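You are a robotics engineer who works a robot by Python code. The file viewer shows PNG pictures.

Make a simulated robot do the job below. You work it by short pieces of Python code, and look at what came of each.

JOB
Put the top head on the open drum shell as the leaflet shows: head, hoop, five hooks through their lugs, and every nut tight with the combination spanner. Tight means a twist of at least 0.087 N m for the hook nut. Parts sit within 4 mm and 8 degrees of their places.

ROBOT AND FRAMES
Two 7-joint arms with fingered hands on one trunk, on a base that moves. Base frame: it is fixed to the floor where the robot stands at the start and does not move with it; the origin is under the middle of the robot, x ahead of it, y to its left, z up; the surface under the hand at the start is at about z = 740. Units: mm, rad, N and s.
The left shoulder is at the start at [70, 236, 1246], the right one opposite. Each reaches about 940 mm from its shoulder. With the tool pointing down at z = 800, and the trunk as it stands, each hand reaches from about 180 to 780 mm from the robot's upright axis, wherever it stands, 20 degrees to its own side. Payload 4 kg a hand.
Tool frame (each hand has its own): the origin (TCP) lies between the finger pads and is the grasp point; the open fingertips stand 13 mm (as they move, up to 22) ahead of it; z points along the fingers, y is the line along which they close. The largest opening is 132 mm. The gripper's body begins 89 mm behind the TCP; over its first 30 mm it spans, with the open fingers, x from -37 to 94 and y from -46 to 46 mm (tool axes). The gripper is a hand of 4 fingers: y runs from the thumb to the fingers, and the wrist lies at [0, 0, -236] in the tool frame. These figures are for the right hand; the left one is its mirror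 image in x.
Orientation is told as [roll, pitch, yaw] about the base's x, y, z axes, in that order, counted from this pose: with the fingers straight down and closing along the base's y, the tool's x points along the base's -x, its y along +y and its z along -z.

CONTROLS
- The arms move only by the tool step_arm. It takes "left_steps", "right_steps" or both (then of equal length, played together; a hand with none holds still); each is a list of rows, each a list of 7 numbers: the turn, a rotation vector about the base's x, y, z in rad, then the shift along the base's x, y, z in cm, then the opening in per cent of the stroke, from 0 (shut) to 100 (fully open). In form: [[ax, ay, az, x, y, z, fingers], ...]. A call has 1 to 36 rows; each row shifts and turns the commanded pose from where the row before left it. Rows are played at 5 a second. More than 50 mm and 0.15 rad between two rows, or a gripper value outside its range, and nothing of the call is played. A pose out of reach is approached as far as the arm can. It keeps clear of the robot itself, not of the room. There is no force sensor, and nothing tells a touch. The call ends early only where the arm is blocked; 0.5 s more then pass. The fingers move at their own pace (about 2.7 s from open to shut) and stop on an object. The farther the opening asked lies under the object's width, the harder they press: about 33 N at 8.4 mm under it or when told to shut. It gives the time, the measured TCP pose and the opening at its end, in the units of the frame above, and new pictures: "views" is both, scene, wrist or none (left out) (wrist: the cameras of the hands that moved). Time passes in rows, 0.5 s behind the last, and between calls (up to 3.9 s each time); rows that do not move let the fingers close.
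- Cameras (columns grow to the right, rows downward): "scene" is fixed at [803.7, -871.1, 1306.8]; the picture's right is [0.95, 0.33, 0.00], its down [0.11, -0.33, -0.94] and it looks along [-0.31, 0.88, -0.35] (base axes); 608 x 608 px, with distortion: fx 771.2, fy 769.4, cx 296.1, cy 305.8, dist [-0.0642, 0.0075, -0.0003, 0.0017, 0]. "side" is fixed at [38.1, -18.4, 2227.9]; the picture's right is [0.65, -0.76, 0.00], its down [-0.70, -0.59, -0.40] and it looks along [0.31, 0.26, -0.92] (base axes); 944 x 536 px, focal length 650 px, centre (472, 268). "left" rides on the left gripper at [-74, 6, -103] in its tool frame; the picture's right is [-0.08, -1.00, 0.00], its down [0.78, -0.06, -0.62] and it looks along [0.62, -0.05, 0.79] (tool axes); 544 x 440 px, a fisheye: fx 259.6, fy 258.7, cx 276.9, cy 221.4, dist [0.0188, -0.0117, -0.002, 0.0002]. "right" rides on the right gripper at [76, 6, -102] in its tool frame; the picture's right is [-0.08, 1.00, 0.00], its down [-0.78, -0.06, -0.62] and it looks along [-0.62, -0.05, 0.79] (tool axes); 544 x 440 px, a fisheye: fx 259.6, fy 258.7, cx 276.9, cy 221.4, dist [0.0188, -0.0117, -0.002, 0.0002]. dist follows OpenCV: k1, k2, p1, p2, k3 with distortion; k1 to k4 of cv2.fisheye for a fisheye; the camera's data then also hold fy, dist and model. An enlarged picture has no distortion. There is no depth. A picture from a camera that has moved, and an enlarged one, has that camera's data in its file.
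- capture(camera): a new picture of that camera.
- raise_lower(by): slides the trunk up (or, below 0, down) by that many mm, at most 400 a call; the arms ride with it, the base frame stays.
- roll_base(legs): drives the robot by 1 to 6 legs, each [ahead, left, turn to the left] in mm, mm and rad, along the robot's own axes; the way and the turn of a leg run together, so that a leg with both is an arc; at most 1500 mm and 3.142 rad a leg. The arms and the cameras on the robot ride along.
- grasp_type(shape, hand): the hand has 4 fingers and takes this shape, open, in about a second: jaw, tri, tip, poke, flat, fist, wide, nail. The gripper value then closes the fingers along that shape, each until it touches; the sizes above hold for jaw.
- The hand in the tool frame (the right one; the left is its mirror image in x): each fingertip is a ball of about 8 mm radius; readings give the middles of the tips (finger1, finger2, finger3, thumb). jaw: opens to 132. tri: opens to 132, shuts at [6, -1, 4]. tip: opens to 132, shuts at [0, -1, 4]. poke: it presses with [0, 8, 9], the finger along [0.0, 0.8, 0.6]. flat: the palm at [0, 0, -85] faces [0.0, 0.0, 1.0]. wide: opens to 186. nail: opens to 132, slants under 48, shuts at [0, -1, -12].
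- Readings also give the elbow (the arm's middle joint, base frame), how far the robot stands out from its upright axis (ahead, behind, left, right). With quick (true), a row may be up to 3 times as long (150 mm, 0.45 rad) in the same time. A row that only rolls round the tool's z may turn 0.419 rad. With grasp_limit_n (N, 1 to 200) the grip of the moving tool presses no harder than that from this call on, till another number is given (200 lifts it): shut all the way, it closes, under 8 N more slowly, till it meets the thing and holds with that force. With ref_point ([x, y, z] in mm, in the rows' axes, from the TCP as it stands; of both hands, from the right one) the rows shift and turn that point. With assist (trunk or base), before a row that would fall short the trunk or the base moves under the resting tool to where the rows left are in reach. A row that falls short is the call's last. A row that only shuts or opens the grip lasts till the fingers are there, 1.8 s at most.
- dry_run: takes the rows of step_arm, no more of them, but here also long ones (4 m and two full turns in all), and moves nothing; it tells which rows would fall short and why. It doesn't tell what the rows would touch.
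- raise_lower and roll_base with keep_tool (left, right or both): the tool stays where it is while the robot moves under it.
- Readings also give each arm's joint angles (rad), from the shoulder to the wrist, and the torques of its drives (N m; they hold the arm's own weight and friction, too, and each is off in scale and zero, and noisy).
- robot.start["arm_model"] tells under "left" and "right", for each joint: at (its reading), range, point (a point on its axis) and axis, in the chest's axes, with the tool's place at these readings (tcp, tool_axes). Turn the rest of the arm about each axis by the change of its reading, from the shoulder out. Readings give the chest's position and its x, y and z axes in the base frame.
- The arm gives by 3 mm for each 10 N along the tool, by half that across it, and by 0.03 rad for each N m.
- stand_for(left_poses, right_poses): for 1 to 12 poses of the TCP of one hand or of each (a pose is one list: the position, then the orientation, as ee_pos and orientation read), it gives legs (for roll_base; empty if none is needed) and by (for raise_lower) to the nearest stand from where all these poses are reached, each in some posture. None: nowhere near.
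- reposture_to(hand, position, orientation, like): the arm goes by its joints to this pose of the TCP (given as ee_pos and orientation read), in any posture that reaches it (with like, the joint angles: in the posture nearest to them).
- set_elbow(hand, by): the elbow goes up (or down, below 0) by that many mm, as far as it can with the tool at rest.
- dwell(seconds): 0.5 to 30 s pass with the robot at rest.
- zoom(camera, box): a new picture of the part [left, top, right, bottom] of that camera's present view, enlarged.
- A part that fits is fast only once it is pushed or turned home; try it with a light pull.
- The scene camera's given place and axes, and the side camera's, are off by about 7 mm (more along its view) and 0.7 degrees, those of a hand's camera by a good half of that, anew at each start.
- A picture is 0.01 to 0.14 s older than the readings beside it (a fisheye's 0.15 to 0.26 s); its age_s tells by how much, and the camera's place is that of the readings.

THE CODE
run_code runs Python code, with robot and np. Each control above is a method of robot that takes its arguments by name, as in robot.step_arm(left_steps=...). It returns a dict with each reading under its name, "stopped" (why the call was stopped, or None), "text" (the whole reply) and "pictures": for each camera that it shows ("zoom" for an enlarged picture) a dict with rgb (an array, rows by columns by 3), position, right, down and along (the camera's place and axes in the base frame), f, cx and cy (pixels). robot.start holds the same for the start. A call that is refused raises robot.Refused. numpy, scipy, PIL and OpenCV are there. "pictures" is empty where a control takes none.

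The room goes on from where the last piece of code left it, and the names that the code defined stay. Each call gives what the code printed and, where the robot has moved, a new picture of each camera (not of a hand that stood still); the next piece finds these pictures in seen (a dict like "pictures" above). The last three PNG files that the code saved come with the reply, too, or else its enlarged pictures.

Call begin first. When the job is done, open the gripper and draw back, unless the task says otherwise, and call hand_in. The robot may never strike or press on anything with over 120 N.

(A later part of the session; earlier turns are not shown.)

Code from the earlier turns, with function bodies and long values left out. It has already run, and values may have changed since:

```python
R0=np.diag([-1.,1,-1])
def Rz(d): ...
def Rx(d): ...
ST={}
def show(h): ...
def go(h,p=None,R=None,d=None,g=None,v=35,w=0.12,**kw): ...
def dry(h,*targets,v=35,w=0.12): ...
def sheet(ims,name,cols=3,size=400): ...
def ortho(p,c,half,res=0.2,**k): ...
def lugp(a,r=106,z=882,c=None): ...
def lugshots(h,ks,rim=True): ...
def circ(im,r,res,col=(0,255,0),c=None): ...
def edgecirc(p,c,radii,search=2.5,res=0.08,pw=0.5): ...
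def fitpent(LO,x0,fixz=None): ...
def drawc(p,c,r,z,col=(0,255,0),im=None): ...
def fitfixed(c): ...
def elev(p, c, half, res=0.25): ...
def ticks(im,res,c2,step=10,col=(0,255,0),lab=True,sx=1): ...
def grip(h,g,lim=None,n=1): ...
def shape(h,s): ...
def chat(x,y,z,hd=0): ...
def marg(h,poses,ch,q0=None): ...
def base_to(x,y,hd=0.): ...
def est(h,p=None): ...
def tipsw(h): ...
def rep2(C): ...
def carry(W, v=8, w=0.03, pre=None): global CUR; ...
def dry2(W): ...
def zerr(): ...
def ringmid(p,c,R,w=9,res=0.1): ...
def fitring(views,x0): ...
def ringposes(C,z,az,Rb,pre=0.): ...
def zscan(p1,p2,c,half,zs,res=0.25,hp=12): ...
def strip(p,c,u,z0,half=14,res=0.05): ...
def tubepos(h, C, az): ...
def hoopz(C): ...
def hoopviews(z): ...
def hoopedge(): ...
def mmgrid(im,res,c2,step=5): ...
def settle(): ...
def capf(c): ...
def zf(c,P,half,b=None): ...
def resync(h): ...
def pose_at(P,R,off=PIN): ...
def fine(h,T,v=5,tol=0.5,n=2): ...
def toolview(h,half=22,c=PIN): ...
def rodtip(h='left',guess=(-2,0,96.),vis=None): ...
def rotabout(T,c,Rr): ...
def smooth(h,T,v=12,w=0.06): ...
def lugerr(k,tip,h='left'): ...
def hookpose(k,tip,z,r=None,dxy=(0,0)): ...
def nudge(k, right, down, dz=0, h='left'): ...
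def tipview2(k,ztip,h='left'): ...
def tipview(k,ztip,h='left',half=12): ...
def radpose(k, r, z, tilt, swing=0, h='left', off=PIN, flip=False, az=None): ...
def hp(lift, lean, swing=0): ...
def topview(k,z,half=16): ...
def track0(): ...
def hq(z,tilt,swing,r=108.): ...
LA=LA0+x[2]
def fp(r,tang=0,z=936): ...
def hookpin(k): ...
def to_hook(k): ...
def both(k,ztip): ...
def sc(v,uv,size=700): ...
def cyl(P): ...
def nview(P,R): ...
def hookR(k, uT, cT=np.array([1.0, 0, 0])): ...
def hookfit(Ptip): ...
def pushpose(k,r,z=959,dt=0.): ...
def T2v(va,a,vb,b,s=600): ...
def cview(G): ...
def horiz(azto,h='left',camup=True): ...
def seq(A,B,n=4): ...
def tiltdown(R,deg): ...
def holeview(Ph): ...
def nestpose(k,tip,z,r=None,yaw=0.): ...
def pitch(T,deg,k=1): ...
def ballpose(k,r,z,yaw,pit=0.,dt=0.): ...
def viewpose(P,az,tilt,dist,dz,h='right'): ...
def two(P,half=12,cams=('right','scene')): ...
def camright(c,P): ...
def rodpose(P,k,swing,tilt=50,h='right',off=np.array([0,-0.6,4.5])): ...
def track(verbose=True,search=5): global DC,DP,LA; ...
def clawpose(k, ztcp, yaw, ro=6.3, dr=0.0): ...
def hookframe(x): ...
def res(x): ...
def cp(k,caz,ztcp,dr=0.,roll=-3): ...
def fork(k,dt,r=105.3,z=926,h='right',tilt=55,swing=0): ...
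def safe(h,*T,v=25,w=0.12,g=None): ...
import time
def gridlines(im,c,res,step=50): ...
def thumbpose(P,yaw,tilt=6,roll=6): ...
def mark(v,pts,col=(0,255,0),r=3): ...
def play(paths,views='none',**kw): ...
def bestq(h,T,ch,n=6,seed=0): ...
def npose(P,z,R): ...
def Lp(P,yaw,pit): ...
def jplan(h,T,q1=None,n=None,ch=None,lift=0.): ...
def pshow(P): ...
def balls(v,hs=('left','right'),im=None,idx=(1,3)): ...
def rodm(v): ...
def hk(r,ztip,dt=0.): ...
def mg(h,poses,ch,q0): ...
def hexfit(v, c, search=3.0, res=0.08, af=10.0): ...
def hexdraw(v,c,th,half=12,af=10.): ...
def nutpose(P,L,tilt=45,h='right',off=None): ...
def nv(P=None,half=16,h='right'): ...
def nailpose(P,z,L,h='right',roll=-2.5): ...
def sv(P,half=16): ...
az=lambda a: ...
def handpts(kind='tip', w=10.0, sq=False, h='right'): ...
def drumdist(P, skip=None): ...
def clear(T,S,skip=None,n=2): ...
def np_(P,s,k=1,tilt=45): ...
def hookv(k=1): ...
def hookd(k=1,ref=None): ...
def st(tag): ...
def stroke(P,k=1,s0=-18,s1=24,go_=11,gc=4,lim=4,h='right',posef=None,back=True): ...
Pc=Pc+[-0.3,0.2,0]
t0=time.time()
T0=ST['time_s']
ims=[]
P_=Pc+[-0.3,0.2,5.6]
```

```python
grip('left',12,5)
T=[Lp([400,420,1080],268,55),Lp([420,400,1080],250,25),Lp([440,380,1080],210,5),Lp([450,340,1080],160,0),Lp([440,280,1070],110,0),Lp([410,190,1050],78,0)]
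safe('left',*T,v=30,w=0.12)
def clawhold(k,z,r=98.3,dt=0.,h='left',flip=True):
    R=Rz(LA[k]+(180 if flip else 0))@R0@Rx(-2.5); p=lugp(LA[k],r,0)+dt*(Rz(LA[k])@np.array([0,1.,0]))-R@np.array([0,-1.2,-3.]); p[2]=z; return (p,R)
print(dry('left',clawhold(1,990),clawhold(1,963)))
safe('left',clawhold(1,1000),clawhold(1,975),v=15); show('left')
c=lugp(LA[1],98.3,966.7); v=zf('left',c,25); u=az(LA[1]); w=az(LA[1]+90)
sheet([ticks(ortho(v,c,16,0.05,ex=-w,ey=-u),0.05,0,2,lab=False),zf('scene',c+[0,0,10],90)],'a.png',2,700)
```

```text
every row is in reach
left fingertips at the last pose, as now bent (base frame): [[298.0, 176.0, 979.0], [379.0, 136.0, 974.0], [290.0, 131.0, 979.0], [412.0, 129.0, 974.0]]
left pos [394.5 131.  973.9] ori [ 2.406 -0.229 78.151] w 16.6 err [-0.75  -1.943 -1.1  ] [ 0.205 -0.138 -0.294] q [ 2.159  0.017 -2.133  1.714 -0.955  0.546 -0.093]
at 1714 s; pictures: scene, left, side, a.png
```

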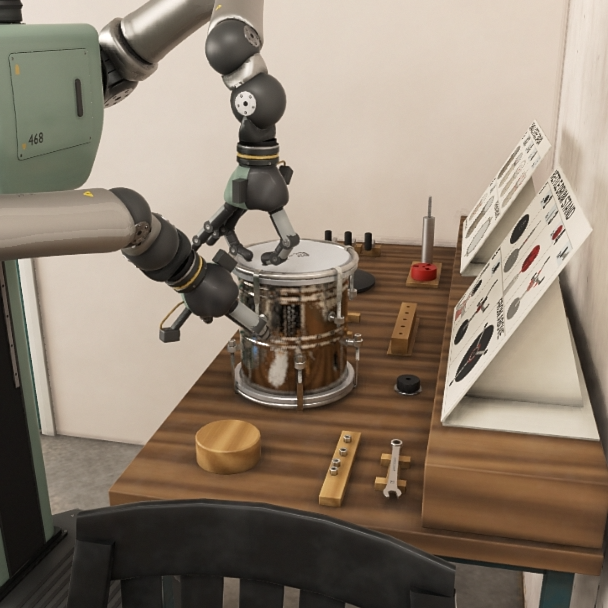

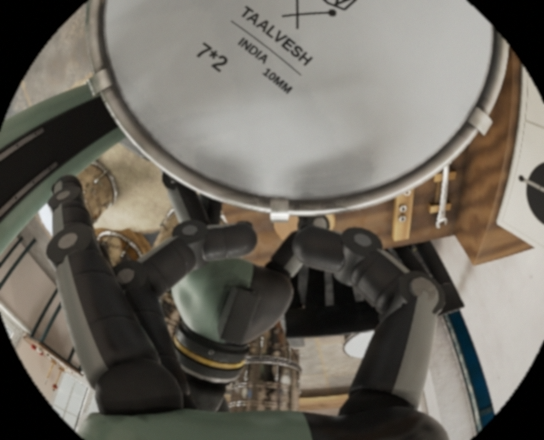

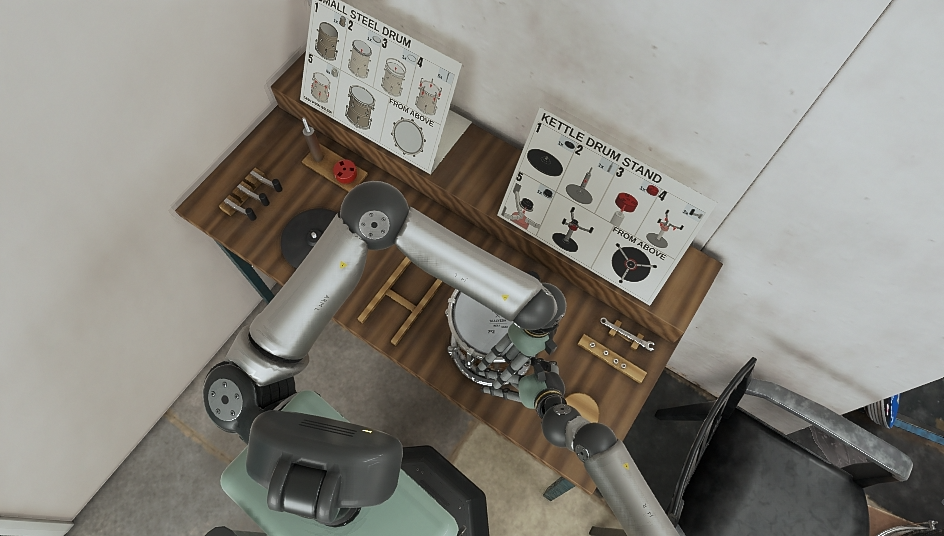

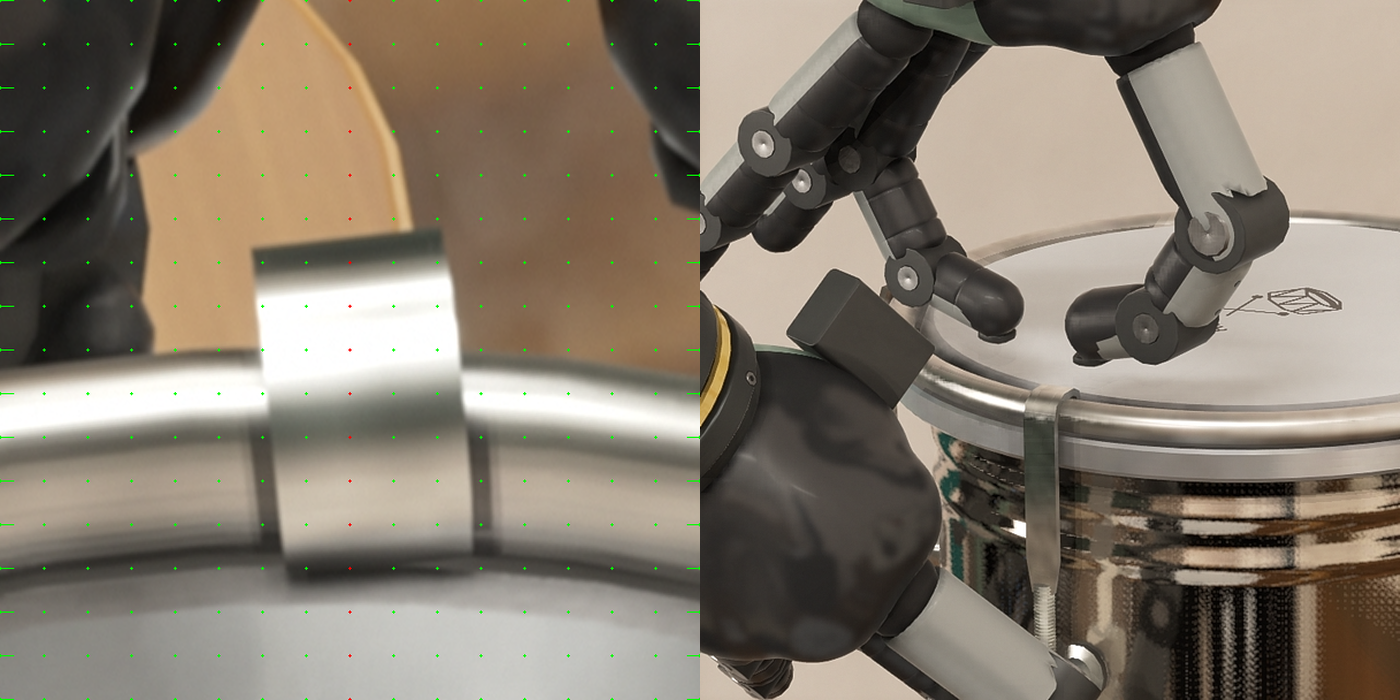

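```python
print(fine('left',clawhold(1,968,r=97.8),v=4)); go('left',*clawhold(1,963.3,r=97.8),v=2)
grip('left',3,5,n=3); settle(); print(ST['left_fingertips'])
def clawv(k=1,h='left'):
    c=lugp(LA[k],98.3,966.7); return ticks(ortho(zf(h,c,25),c,16,0.0533,ex=-az(LA[k]+90),ey=-az(LA[k])),0.0533,0,2,lab=False)
cl=[clawv()]; ims=[]; P_=Pc+[-1.0,0.2,5.2]
grip('right',11,5); go('right',*np_(P_,-22),v=1,w=0.08); st('start')
grip('right',5,5,n=3); st('closed')
go('right',*np_(P_,0),v=2,w=0.07); st('s0')
go('right',*np_(P_,31),v=2,w=0.07); st('s31'); cl.append(clawv())
grip('right',10,n=2); st('open'); cl.append(clawv())
go('right',*np_(P_,-22),v=2,w=0.12); st('back')
sheet(ims+cl,'a.png',3,560)
```

```text
[-0.459  0.262  0.522]
[[-23.6, 101.8, -12.1], [-0.4, 10.0, -11.1], [23.5, 98.5, -8.7], [-0.4, -12.3, -12.2]]
start [0.8, 14.5, 5.8] [-0.1, -16.6, 3.3] [1.  0.7 5.3] [-0.14  0.24 -0.  ]
closed [-0.1, 9.6, 5.4] [-0.4, -14.6, 3.0] [1.  0.7 5.2] [-0.14  0.24 -0.  ]
s0 [-0.4, 11.2, 5.0] [-0.4, -14.6, 3.0] [0.7 0.1 6.4] [-0.13  0.03 -0.12]
s31 [-0.4, 11.2, 5.0] [0.0, -12.9, 2.6] [0.8 0.3 4.8] [-0.21  0.01  0.13]
open [0.9, 14.0, 5.3] [-0.4, -14.8, 3.0] [ 0.1 -0.3  4.7] [-0.45  0.18  0.43]
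back [0.3, 15.0, 5.8] [0.5, -16.4, 3.7] [-0.2 -0.5  6.5] [0.09 0.18 0.25]
at 1733 s; pictures: scene, left, side, a.png
```

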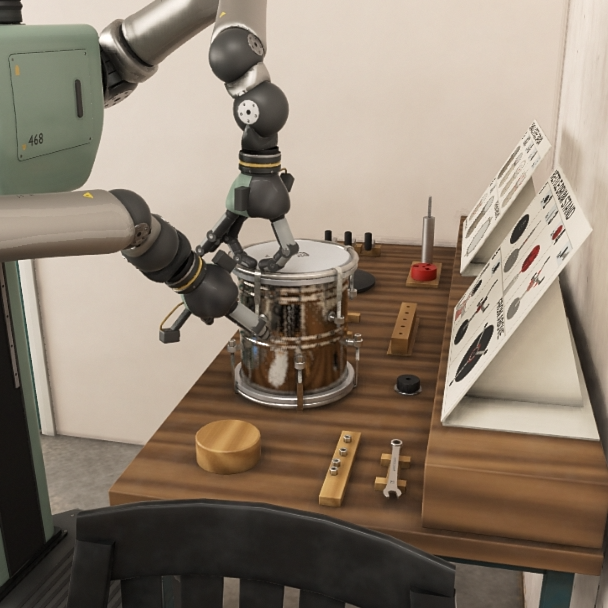

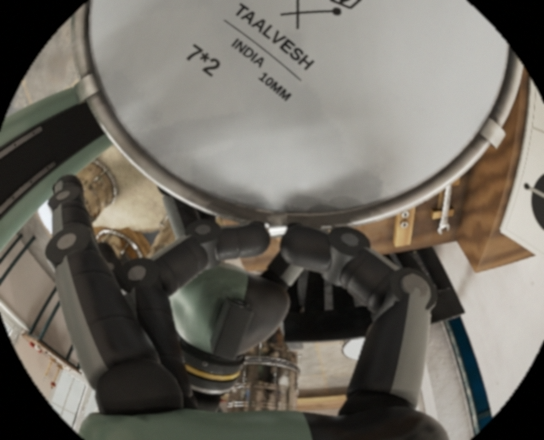

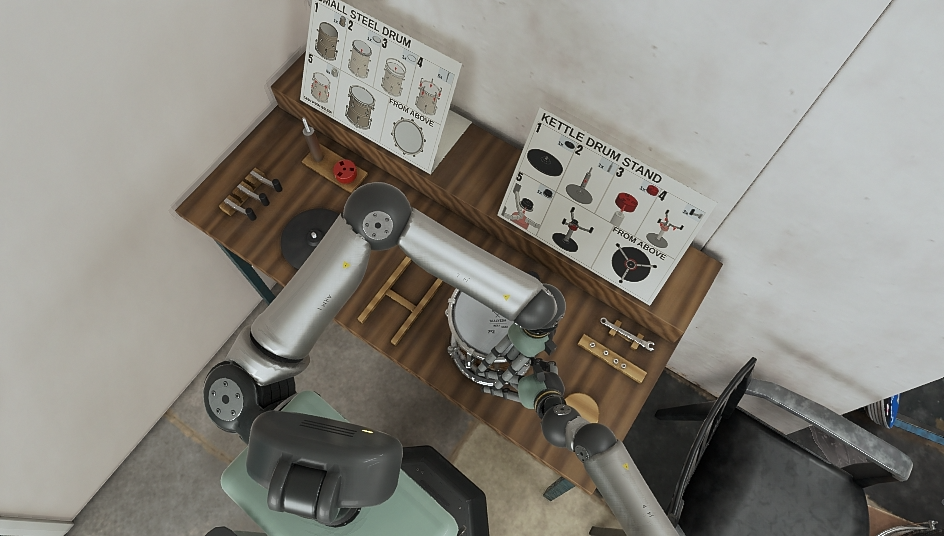

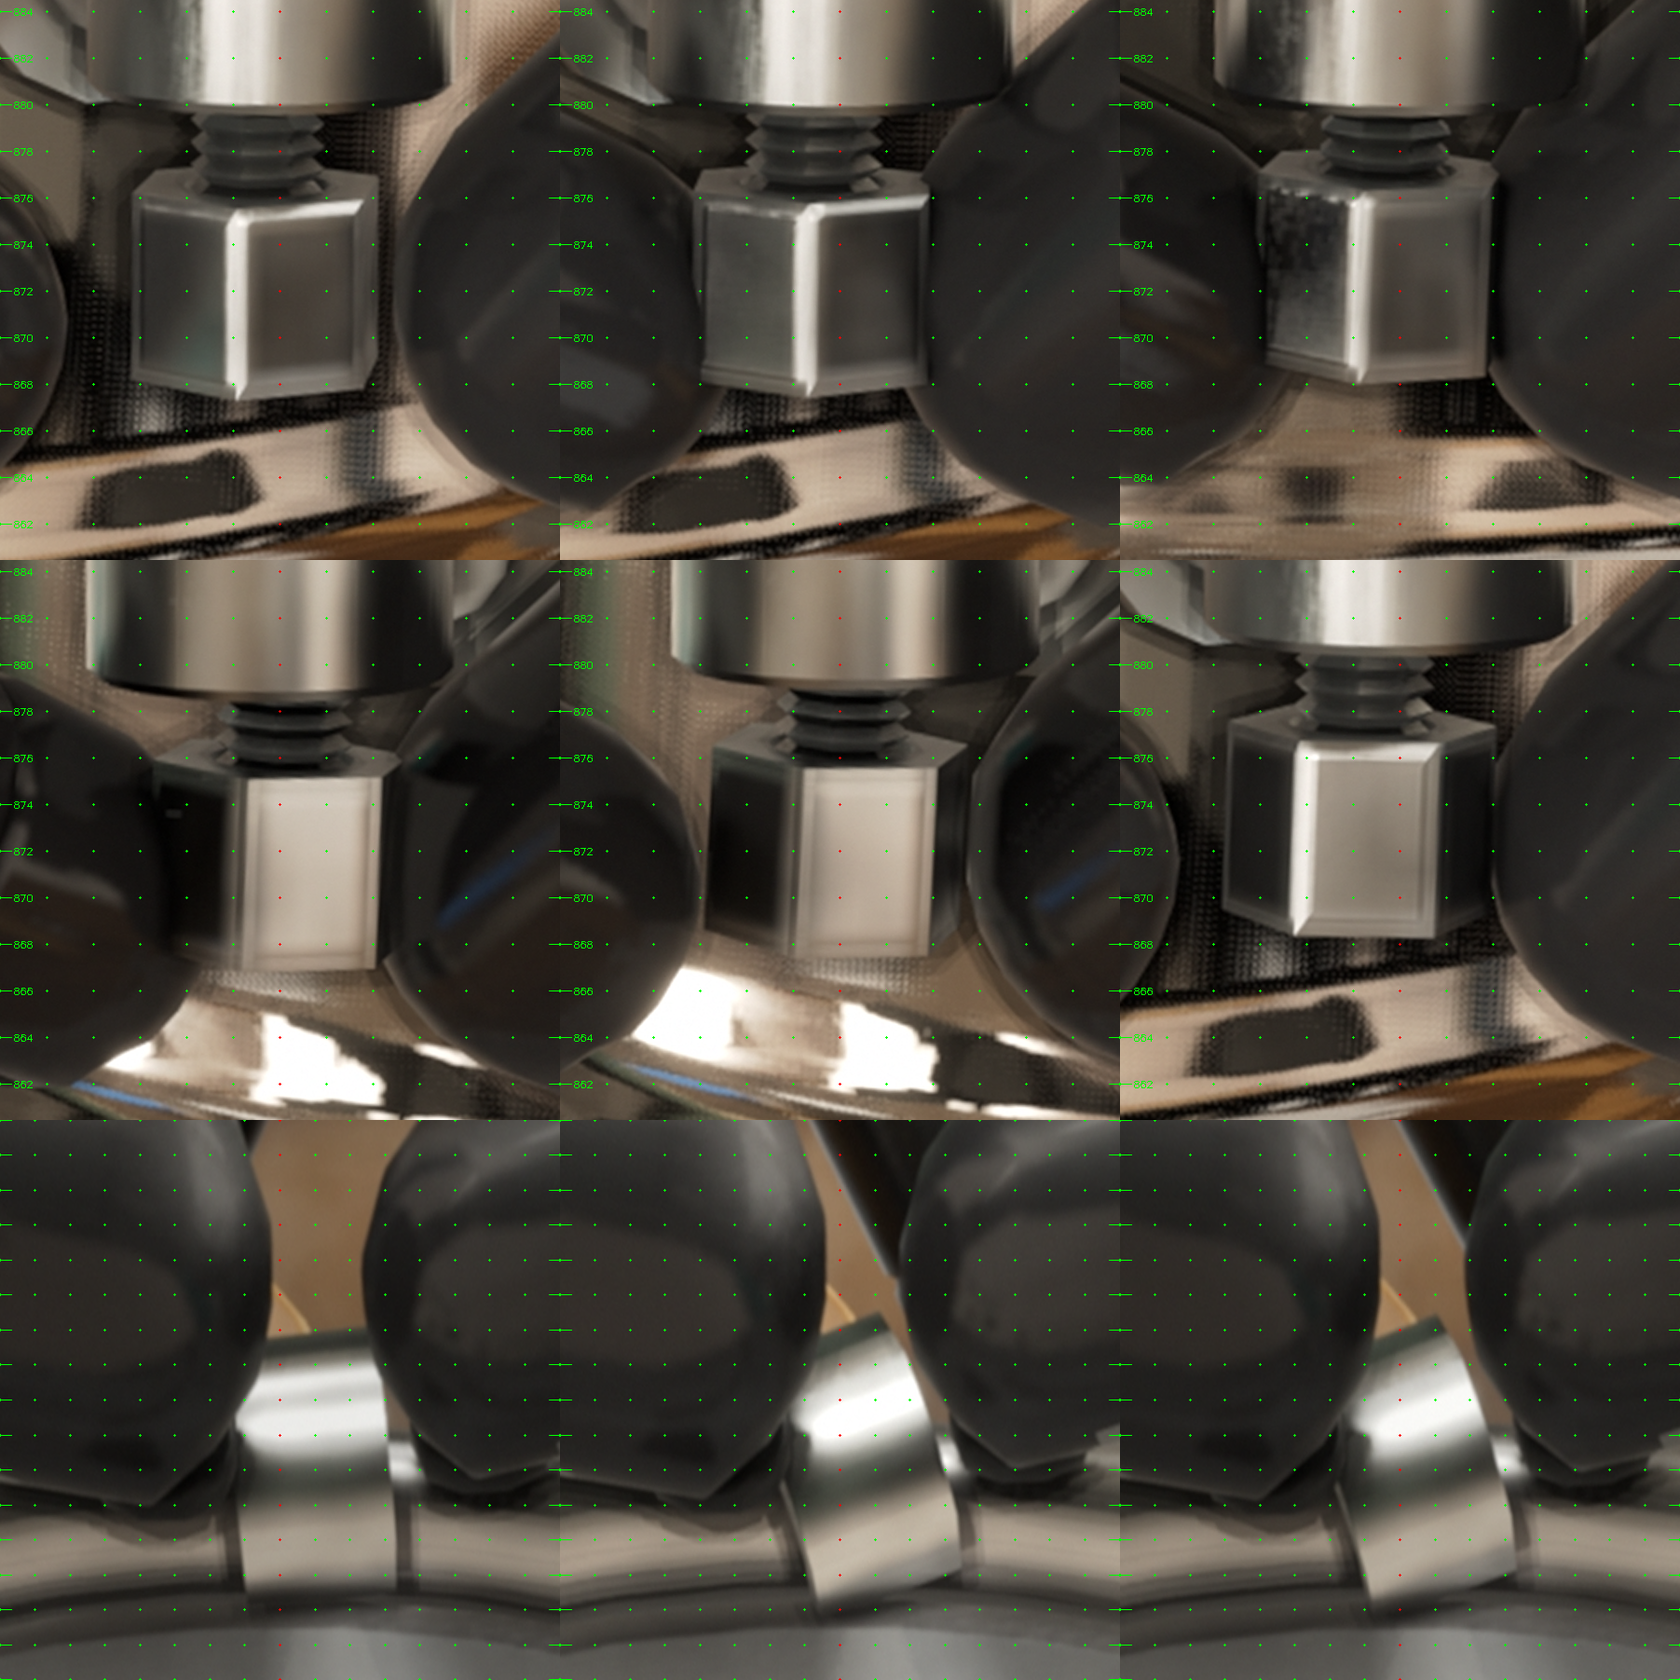

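```python
grip('left',0,15,n=3); settle(); print(ST['left_fingertips'])
cl=[clawv()]; ims=[]; st('start')
grip('right',4,7,n=3); st('closed')
go('right',*np_(P_,31),v=2,w=0.07); st('s31'); cl.append(clawv())
grip('right',10,n=2); st('open'); cl.append(clawv())
go('right',*np_(P_,-22),v=2,w=0.12); st('back')
sheet(ims+[zf('scene',lugp(LA[1],100,968),22)]+cl,'a.png',3,560)
```

```text
[[-23.6, 85.4, 1.3], [-0.6, 5.1, -11.0], [22.7, 84.0, 1.5], [-0.3, -8.3, -13.3]]
start [0.3, 15.0, 5.8] [0.5, -16.4, 3.7] [ 1.3 -0.2  6.5] [ 0.14  0.35 -0.1 ]
closed [-0.1, 9.5, 4.2] [0.8, -13.2, 3.0] [ 1.5 -0.3  5.9] [ 0.16  0.28 -0.03]
s31 [-0.2, 10.8, 4.9] [0.1, -10.6, 2.4] [1.6 1.1 5. ] [-0.13  0.13 -0.02]
open [0.0, 13.7, 4.1] [0.0, -15.4, 3.8] [ 1.3 -1.1  5.9] [-0.13  0.13 -0.13]
back [0.6, 14.0, 5.1] [0.1, -16.8, 4.2] [ 0.4 -0.1  5.6] [-0.09  0.01  0.12]
at 1745 s; pictures: scene, left, side, a.png
```

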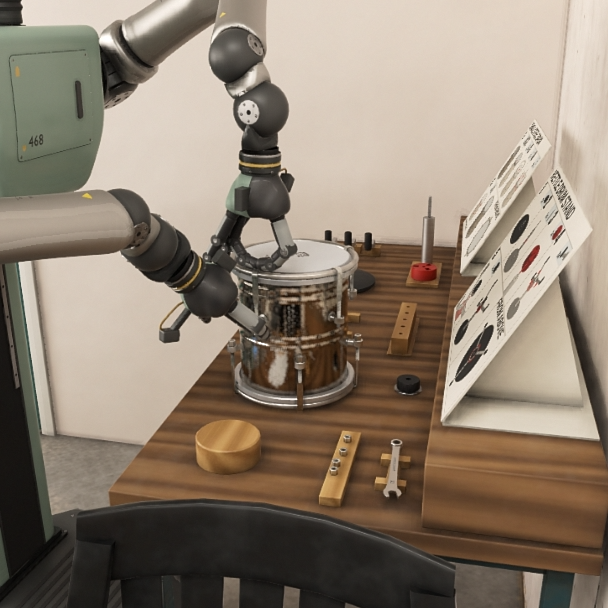

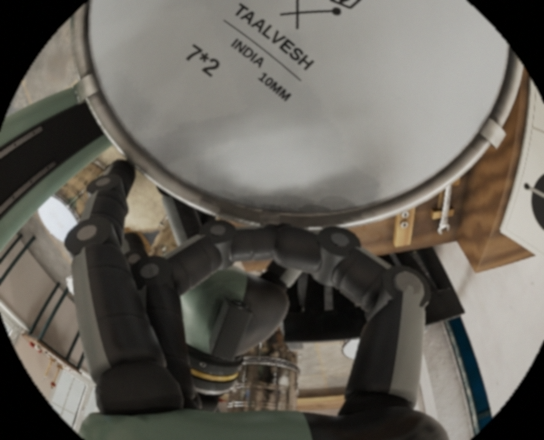

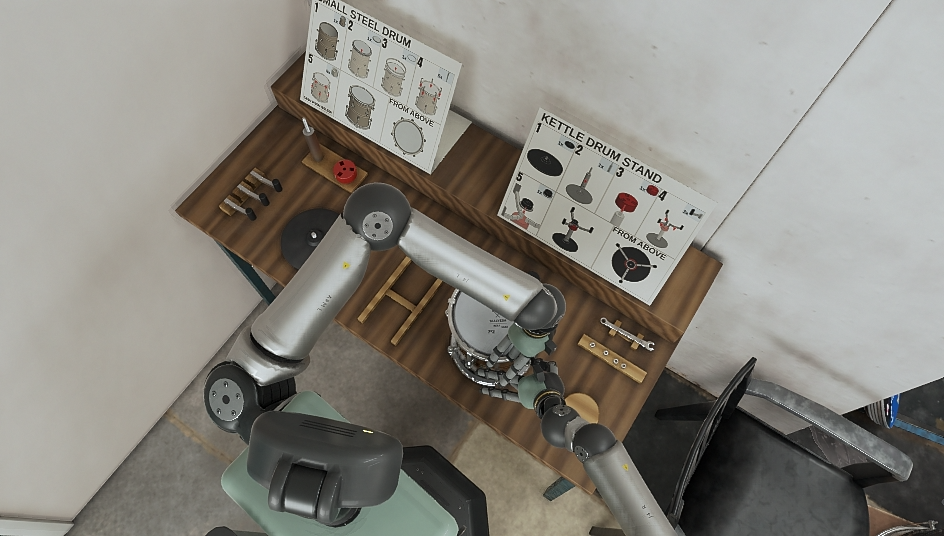

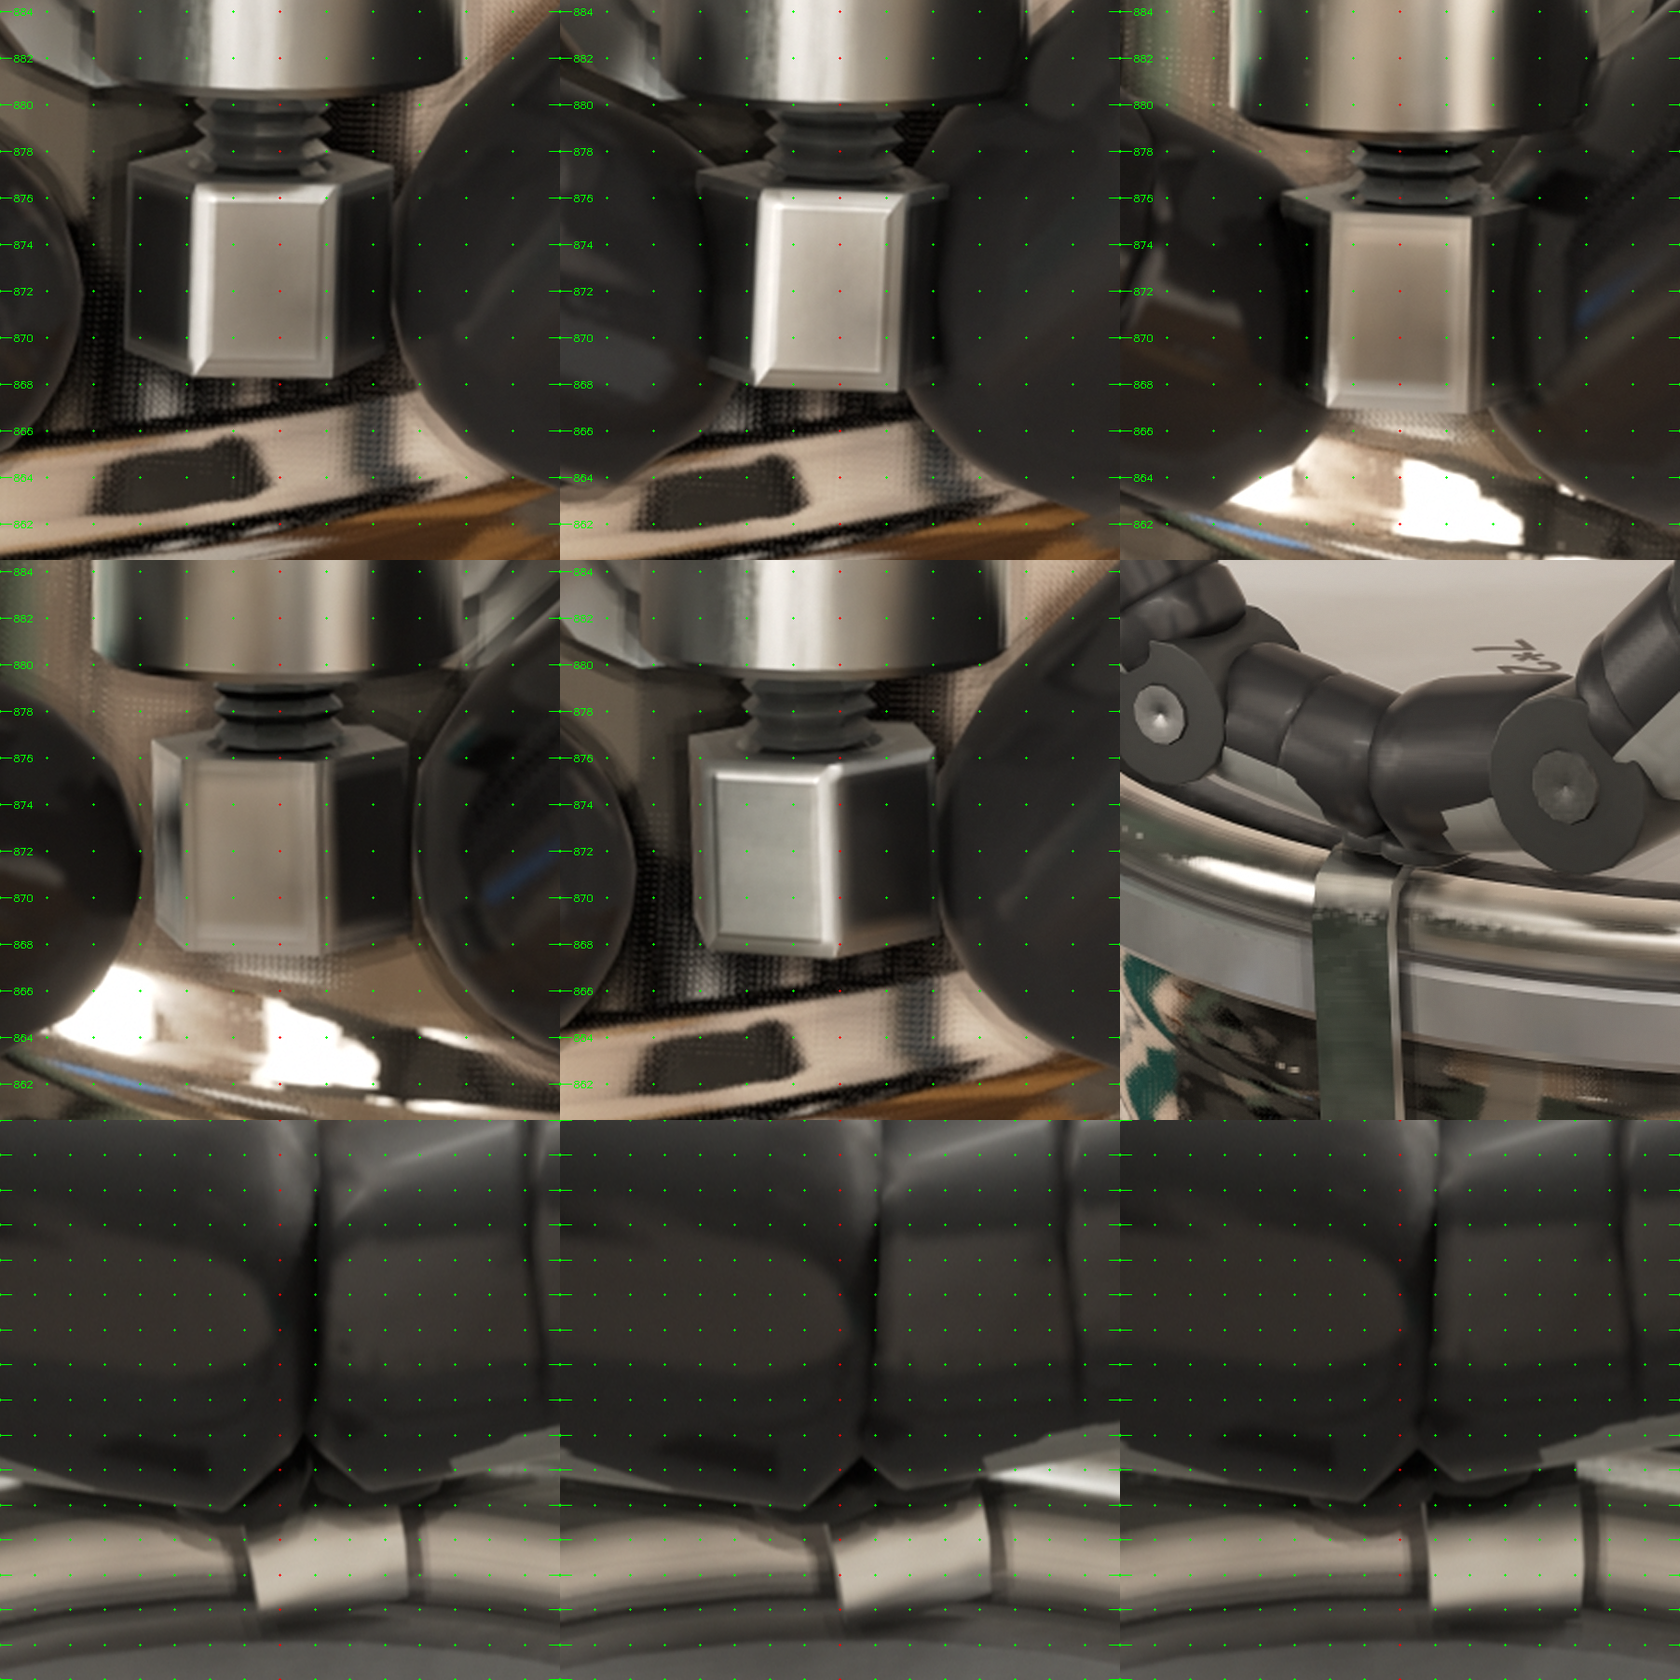

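```python
go('left',d=[0,0,-0.7],v=1)
ims=[]; P_=Pc+[-1.2,0.3,5.2]
for i in range(6):
    stroke(P_,s0=-22,s1=31,go_=10.5,gc=4,lim=7); st(i)
sheet(ims+[clawv()],'a.png',4,450)
```

```text
Traceback (most recent call last):
  File "code235", line 4, in <module>
    stroke(P_,s0=-22,s1=31,go_=10.5,gc=4,lim=7); st(i)
    ~~~~~~^^^^^^^^^^^^^^^^^^^^^^^^^^^^^^^^^^^^^
  File "code230", line 5, in stroke
    return play({h:rows},grasp_limit_n=lim)
  File "code180", line 6, in play
    r=upd(robot.step_arm(views=views,**args,**kw)); LAST['r']=r
          ~~~~~~~~~~~~~~^^^^^^^^^^^^^^^^^^^^^^^^^
Refused: row 15 steps farther than a row can; nothing moved
at 1746 s; pictures: scene, side
```

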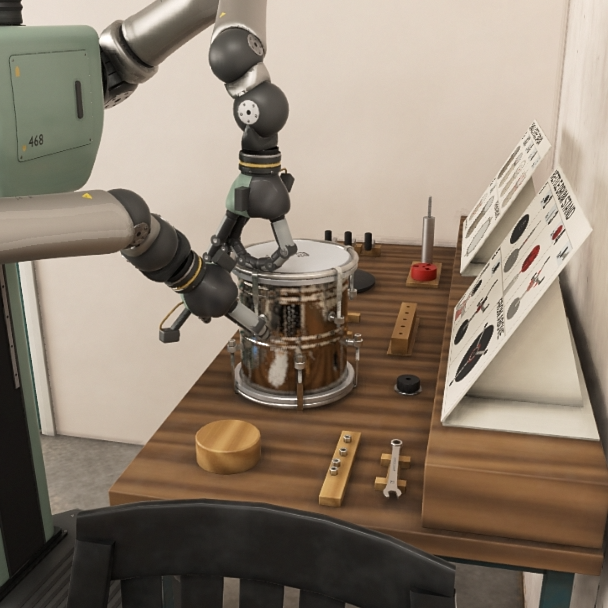

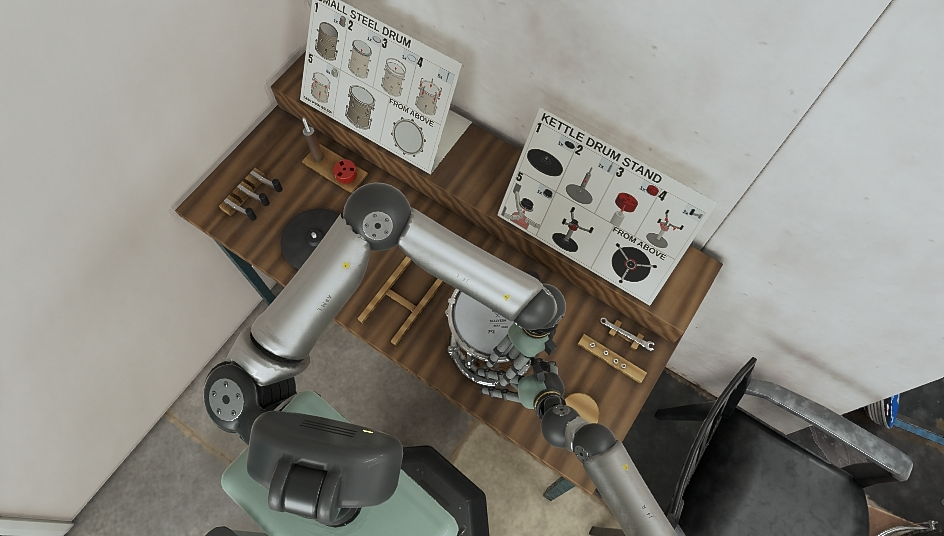

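```python
def stroke(P,k=1,s0=-22,s1=31,go_=10.5,gc=4,lim=7,h='right',posef=None,back=True):
    f=posef or (lambda s: np_(P,s,k)); n=int(np.ceil(abs(s1-s0)/5.5)); m=int(np.ceil(abs(s1-s0)/7.5))
    rows=[(*f(s0),gc)]*3+[(*f(s),gc) for s in np.linspace(s0,s1,n+1)[1:]]+[(*f(s1),gc)]*2+[(*f(s1),go_)]*2
    if back: rows+=[(*f(s),go_) for s in np.linspace(s1,s0,m+1)[1:]]
    return play({h:rows},grasp_limit_n=lim)
ims=[]
for i in range(6):
    stroke(P_); st(i)
sheet(ims+[clawv()],'a.png',4,450)
```

```text
0 [-0.6, 15.0, 4.5] [-0.1, -16.7, 2.3] [ 0.7 -0.2  5.6] [0.21 0.05 0.38]
1 [-0.6, 15.0, 4.5] [-0.1, -16.7, 2.3] [ 0.5 -0.9  4.9] [-0.31  0.2   0.39]
2 [0.0, 15.8, 5.5] [-0.6, -17.3, 4.3] [ 1.7 -0.9  4.9] [-0.19  0.27  0.28]
3 [-0.1, 15.0, 5.6] [0.3, -15.7, 4.6] [ 1.5 -0.1  5.1] [0.17 0.08 0.1 ]
4 [1.1, 14.2, 5.3] [0.8, -16.2, 2.6] [ 0.9 -0.2  4.6] [0.09 0.18 0.31]
5 [0.3, 11.9, 4.5] [0.3, -15.0, 3.3] [ 1.7 -1.6  5.7] [0.11 0.41 0.34]
at 1787 s; pictures: scene, side, a.png
```

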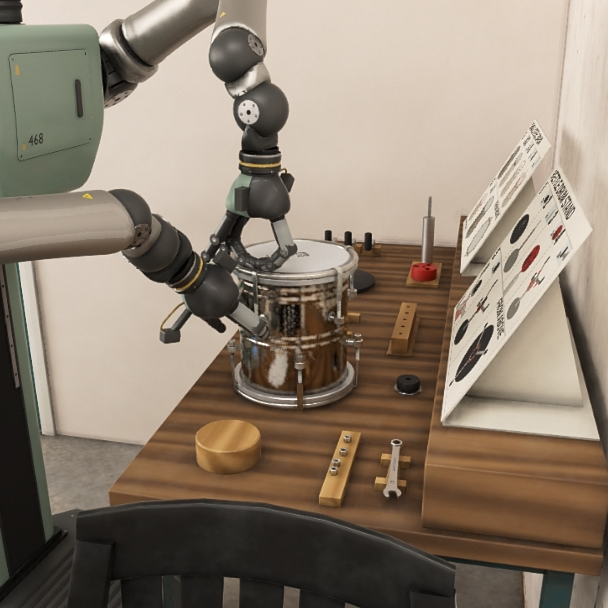

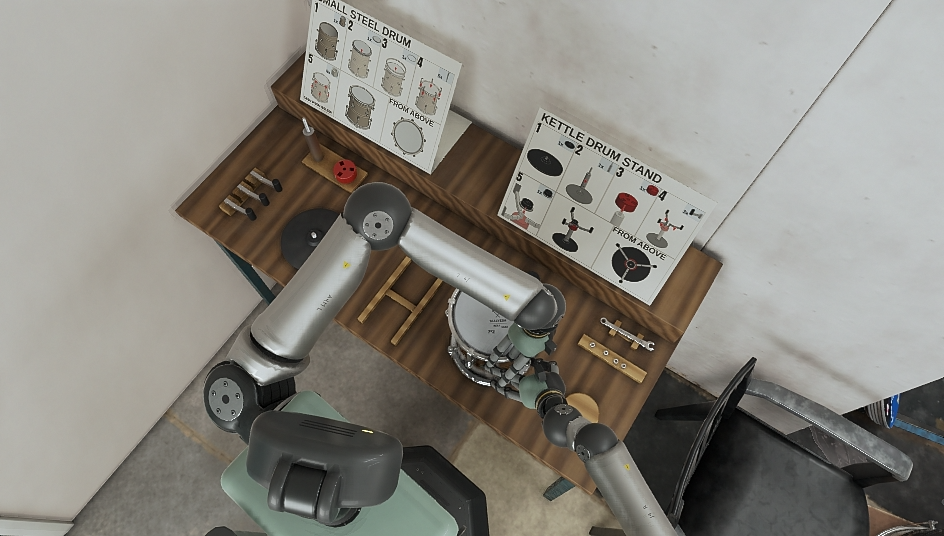

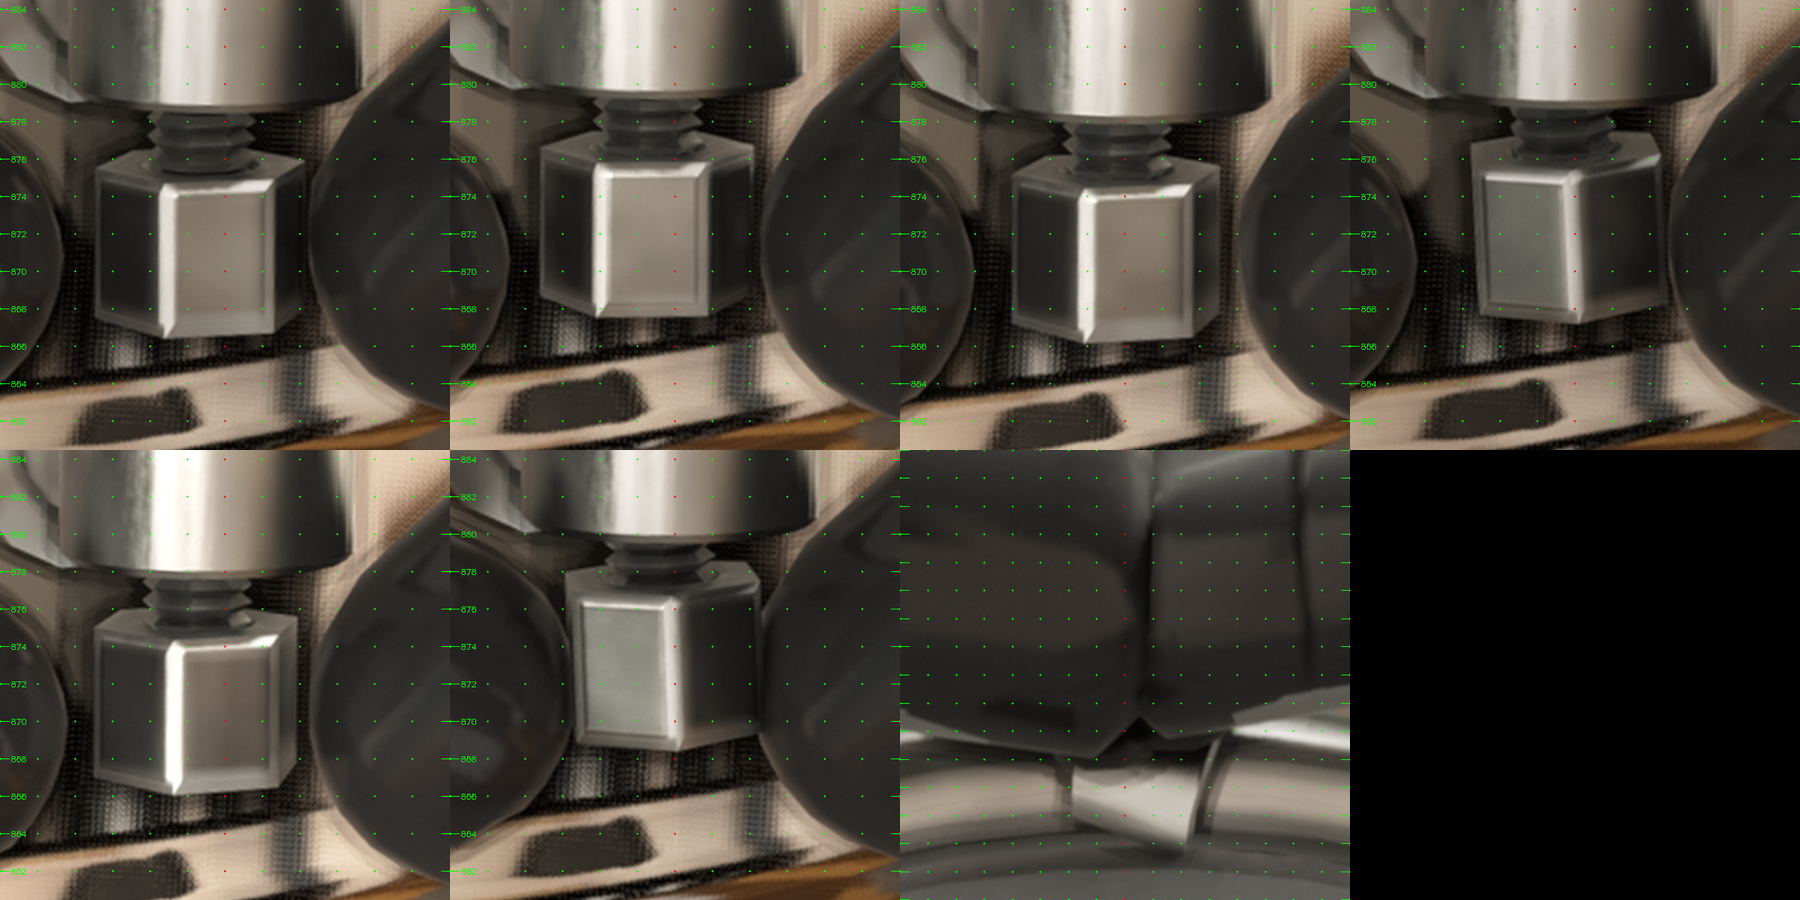

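```python
print(ST['right_fingertips'],ST['right_grip_width'])
grip('right',13,10,n=3); settle(); print(ST['right_fingertips'],ST['right_grip_width'])
ims=[]; cl=[]
for i in range(3):
    st('a'); 
    stroke(P_,go_=3,gc=3,lim=10,back=False); st('b'); cl.append(clawv())
    grip('right',12,n=3); print(ST['right_fingertips']); go('right',*np_(P_,-22),w=0.12)
st('a')
sheet(ims+[clawv()]+cl,'a.png',4,450)
```

```text
[[22.5, 78.4, 4.4], [0.3, 11.9, 4.5], [-22.8, 85.3, 0.7], [0.3, -15.0, 3.3]] 13.9
[[22.5, 99.9, -9.9], [0.0, 15.6, 5.0], [-22.7, 101.7, -11.0], [0.1, -18.3, 3.7]] 16.1
a [0.0, 15.6, 5.0] [0.1, -18.3, 3.7] [ 1.8 -1.6  5.7] [0.11 0.41 0.34]
b [0.1, 10.4, 5.4] [0.4, -12.1, 3.5] [ 2.  -0.2  5. ] [-0.1   0.05  0.13]
[[23.0, 81.4, 3.2], [-0.3, 15.2, 4.7], [-22.9, 81.0, 1.4], [-0.2, -17.4, 3.6]]
a [0.3, 15.3, 4.8] [-0.6, -18.0, 3.1] [ 1.3 -0.8  6.2] [0.   0.05 0.38]
b [-0.2, 9.9, 5.0] [0.2, -12.4, 2.5] [ 2.  -1.5  5.1] [0.07 0.07 0.43]
[[23.4, 77.3, 4.2], [0.1, 14.1, 4.7], [-23.5, 78.2, 4.0], [0.1, -16.7, 2.1]]
a [0.4, 16.0, 5.4] [-0.3, -16.7, 3.1] [ 1.3 -1.3  5.8] [-0.17  0.31  0.32]
b [0.2, 10.8, 5.5] [0.1, -12.3, 3.0] [ 2.2 -0.6  6.3] [0.01 0.26 0.35]
[[23.0, 97.9, -7.4], [0.1, 15.8, 5.1], [-22.9, 98.6, -8.3], [-0.2, -15.8, 2.8]]
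a [0.1, 15.8, 5.1] [-0.6, -17.6, 3.7] [ 2.2 -2.   6.9] [0.12 0.22 0.35]
at 1815 s; pictures: scene, side, a.png
```

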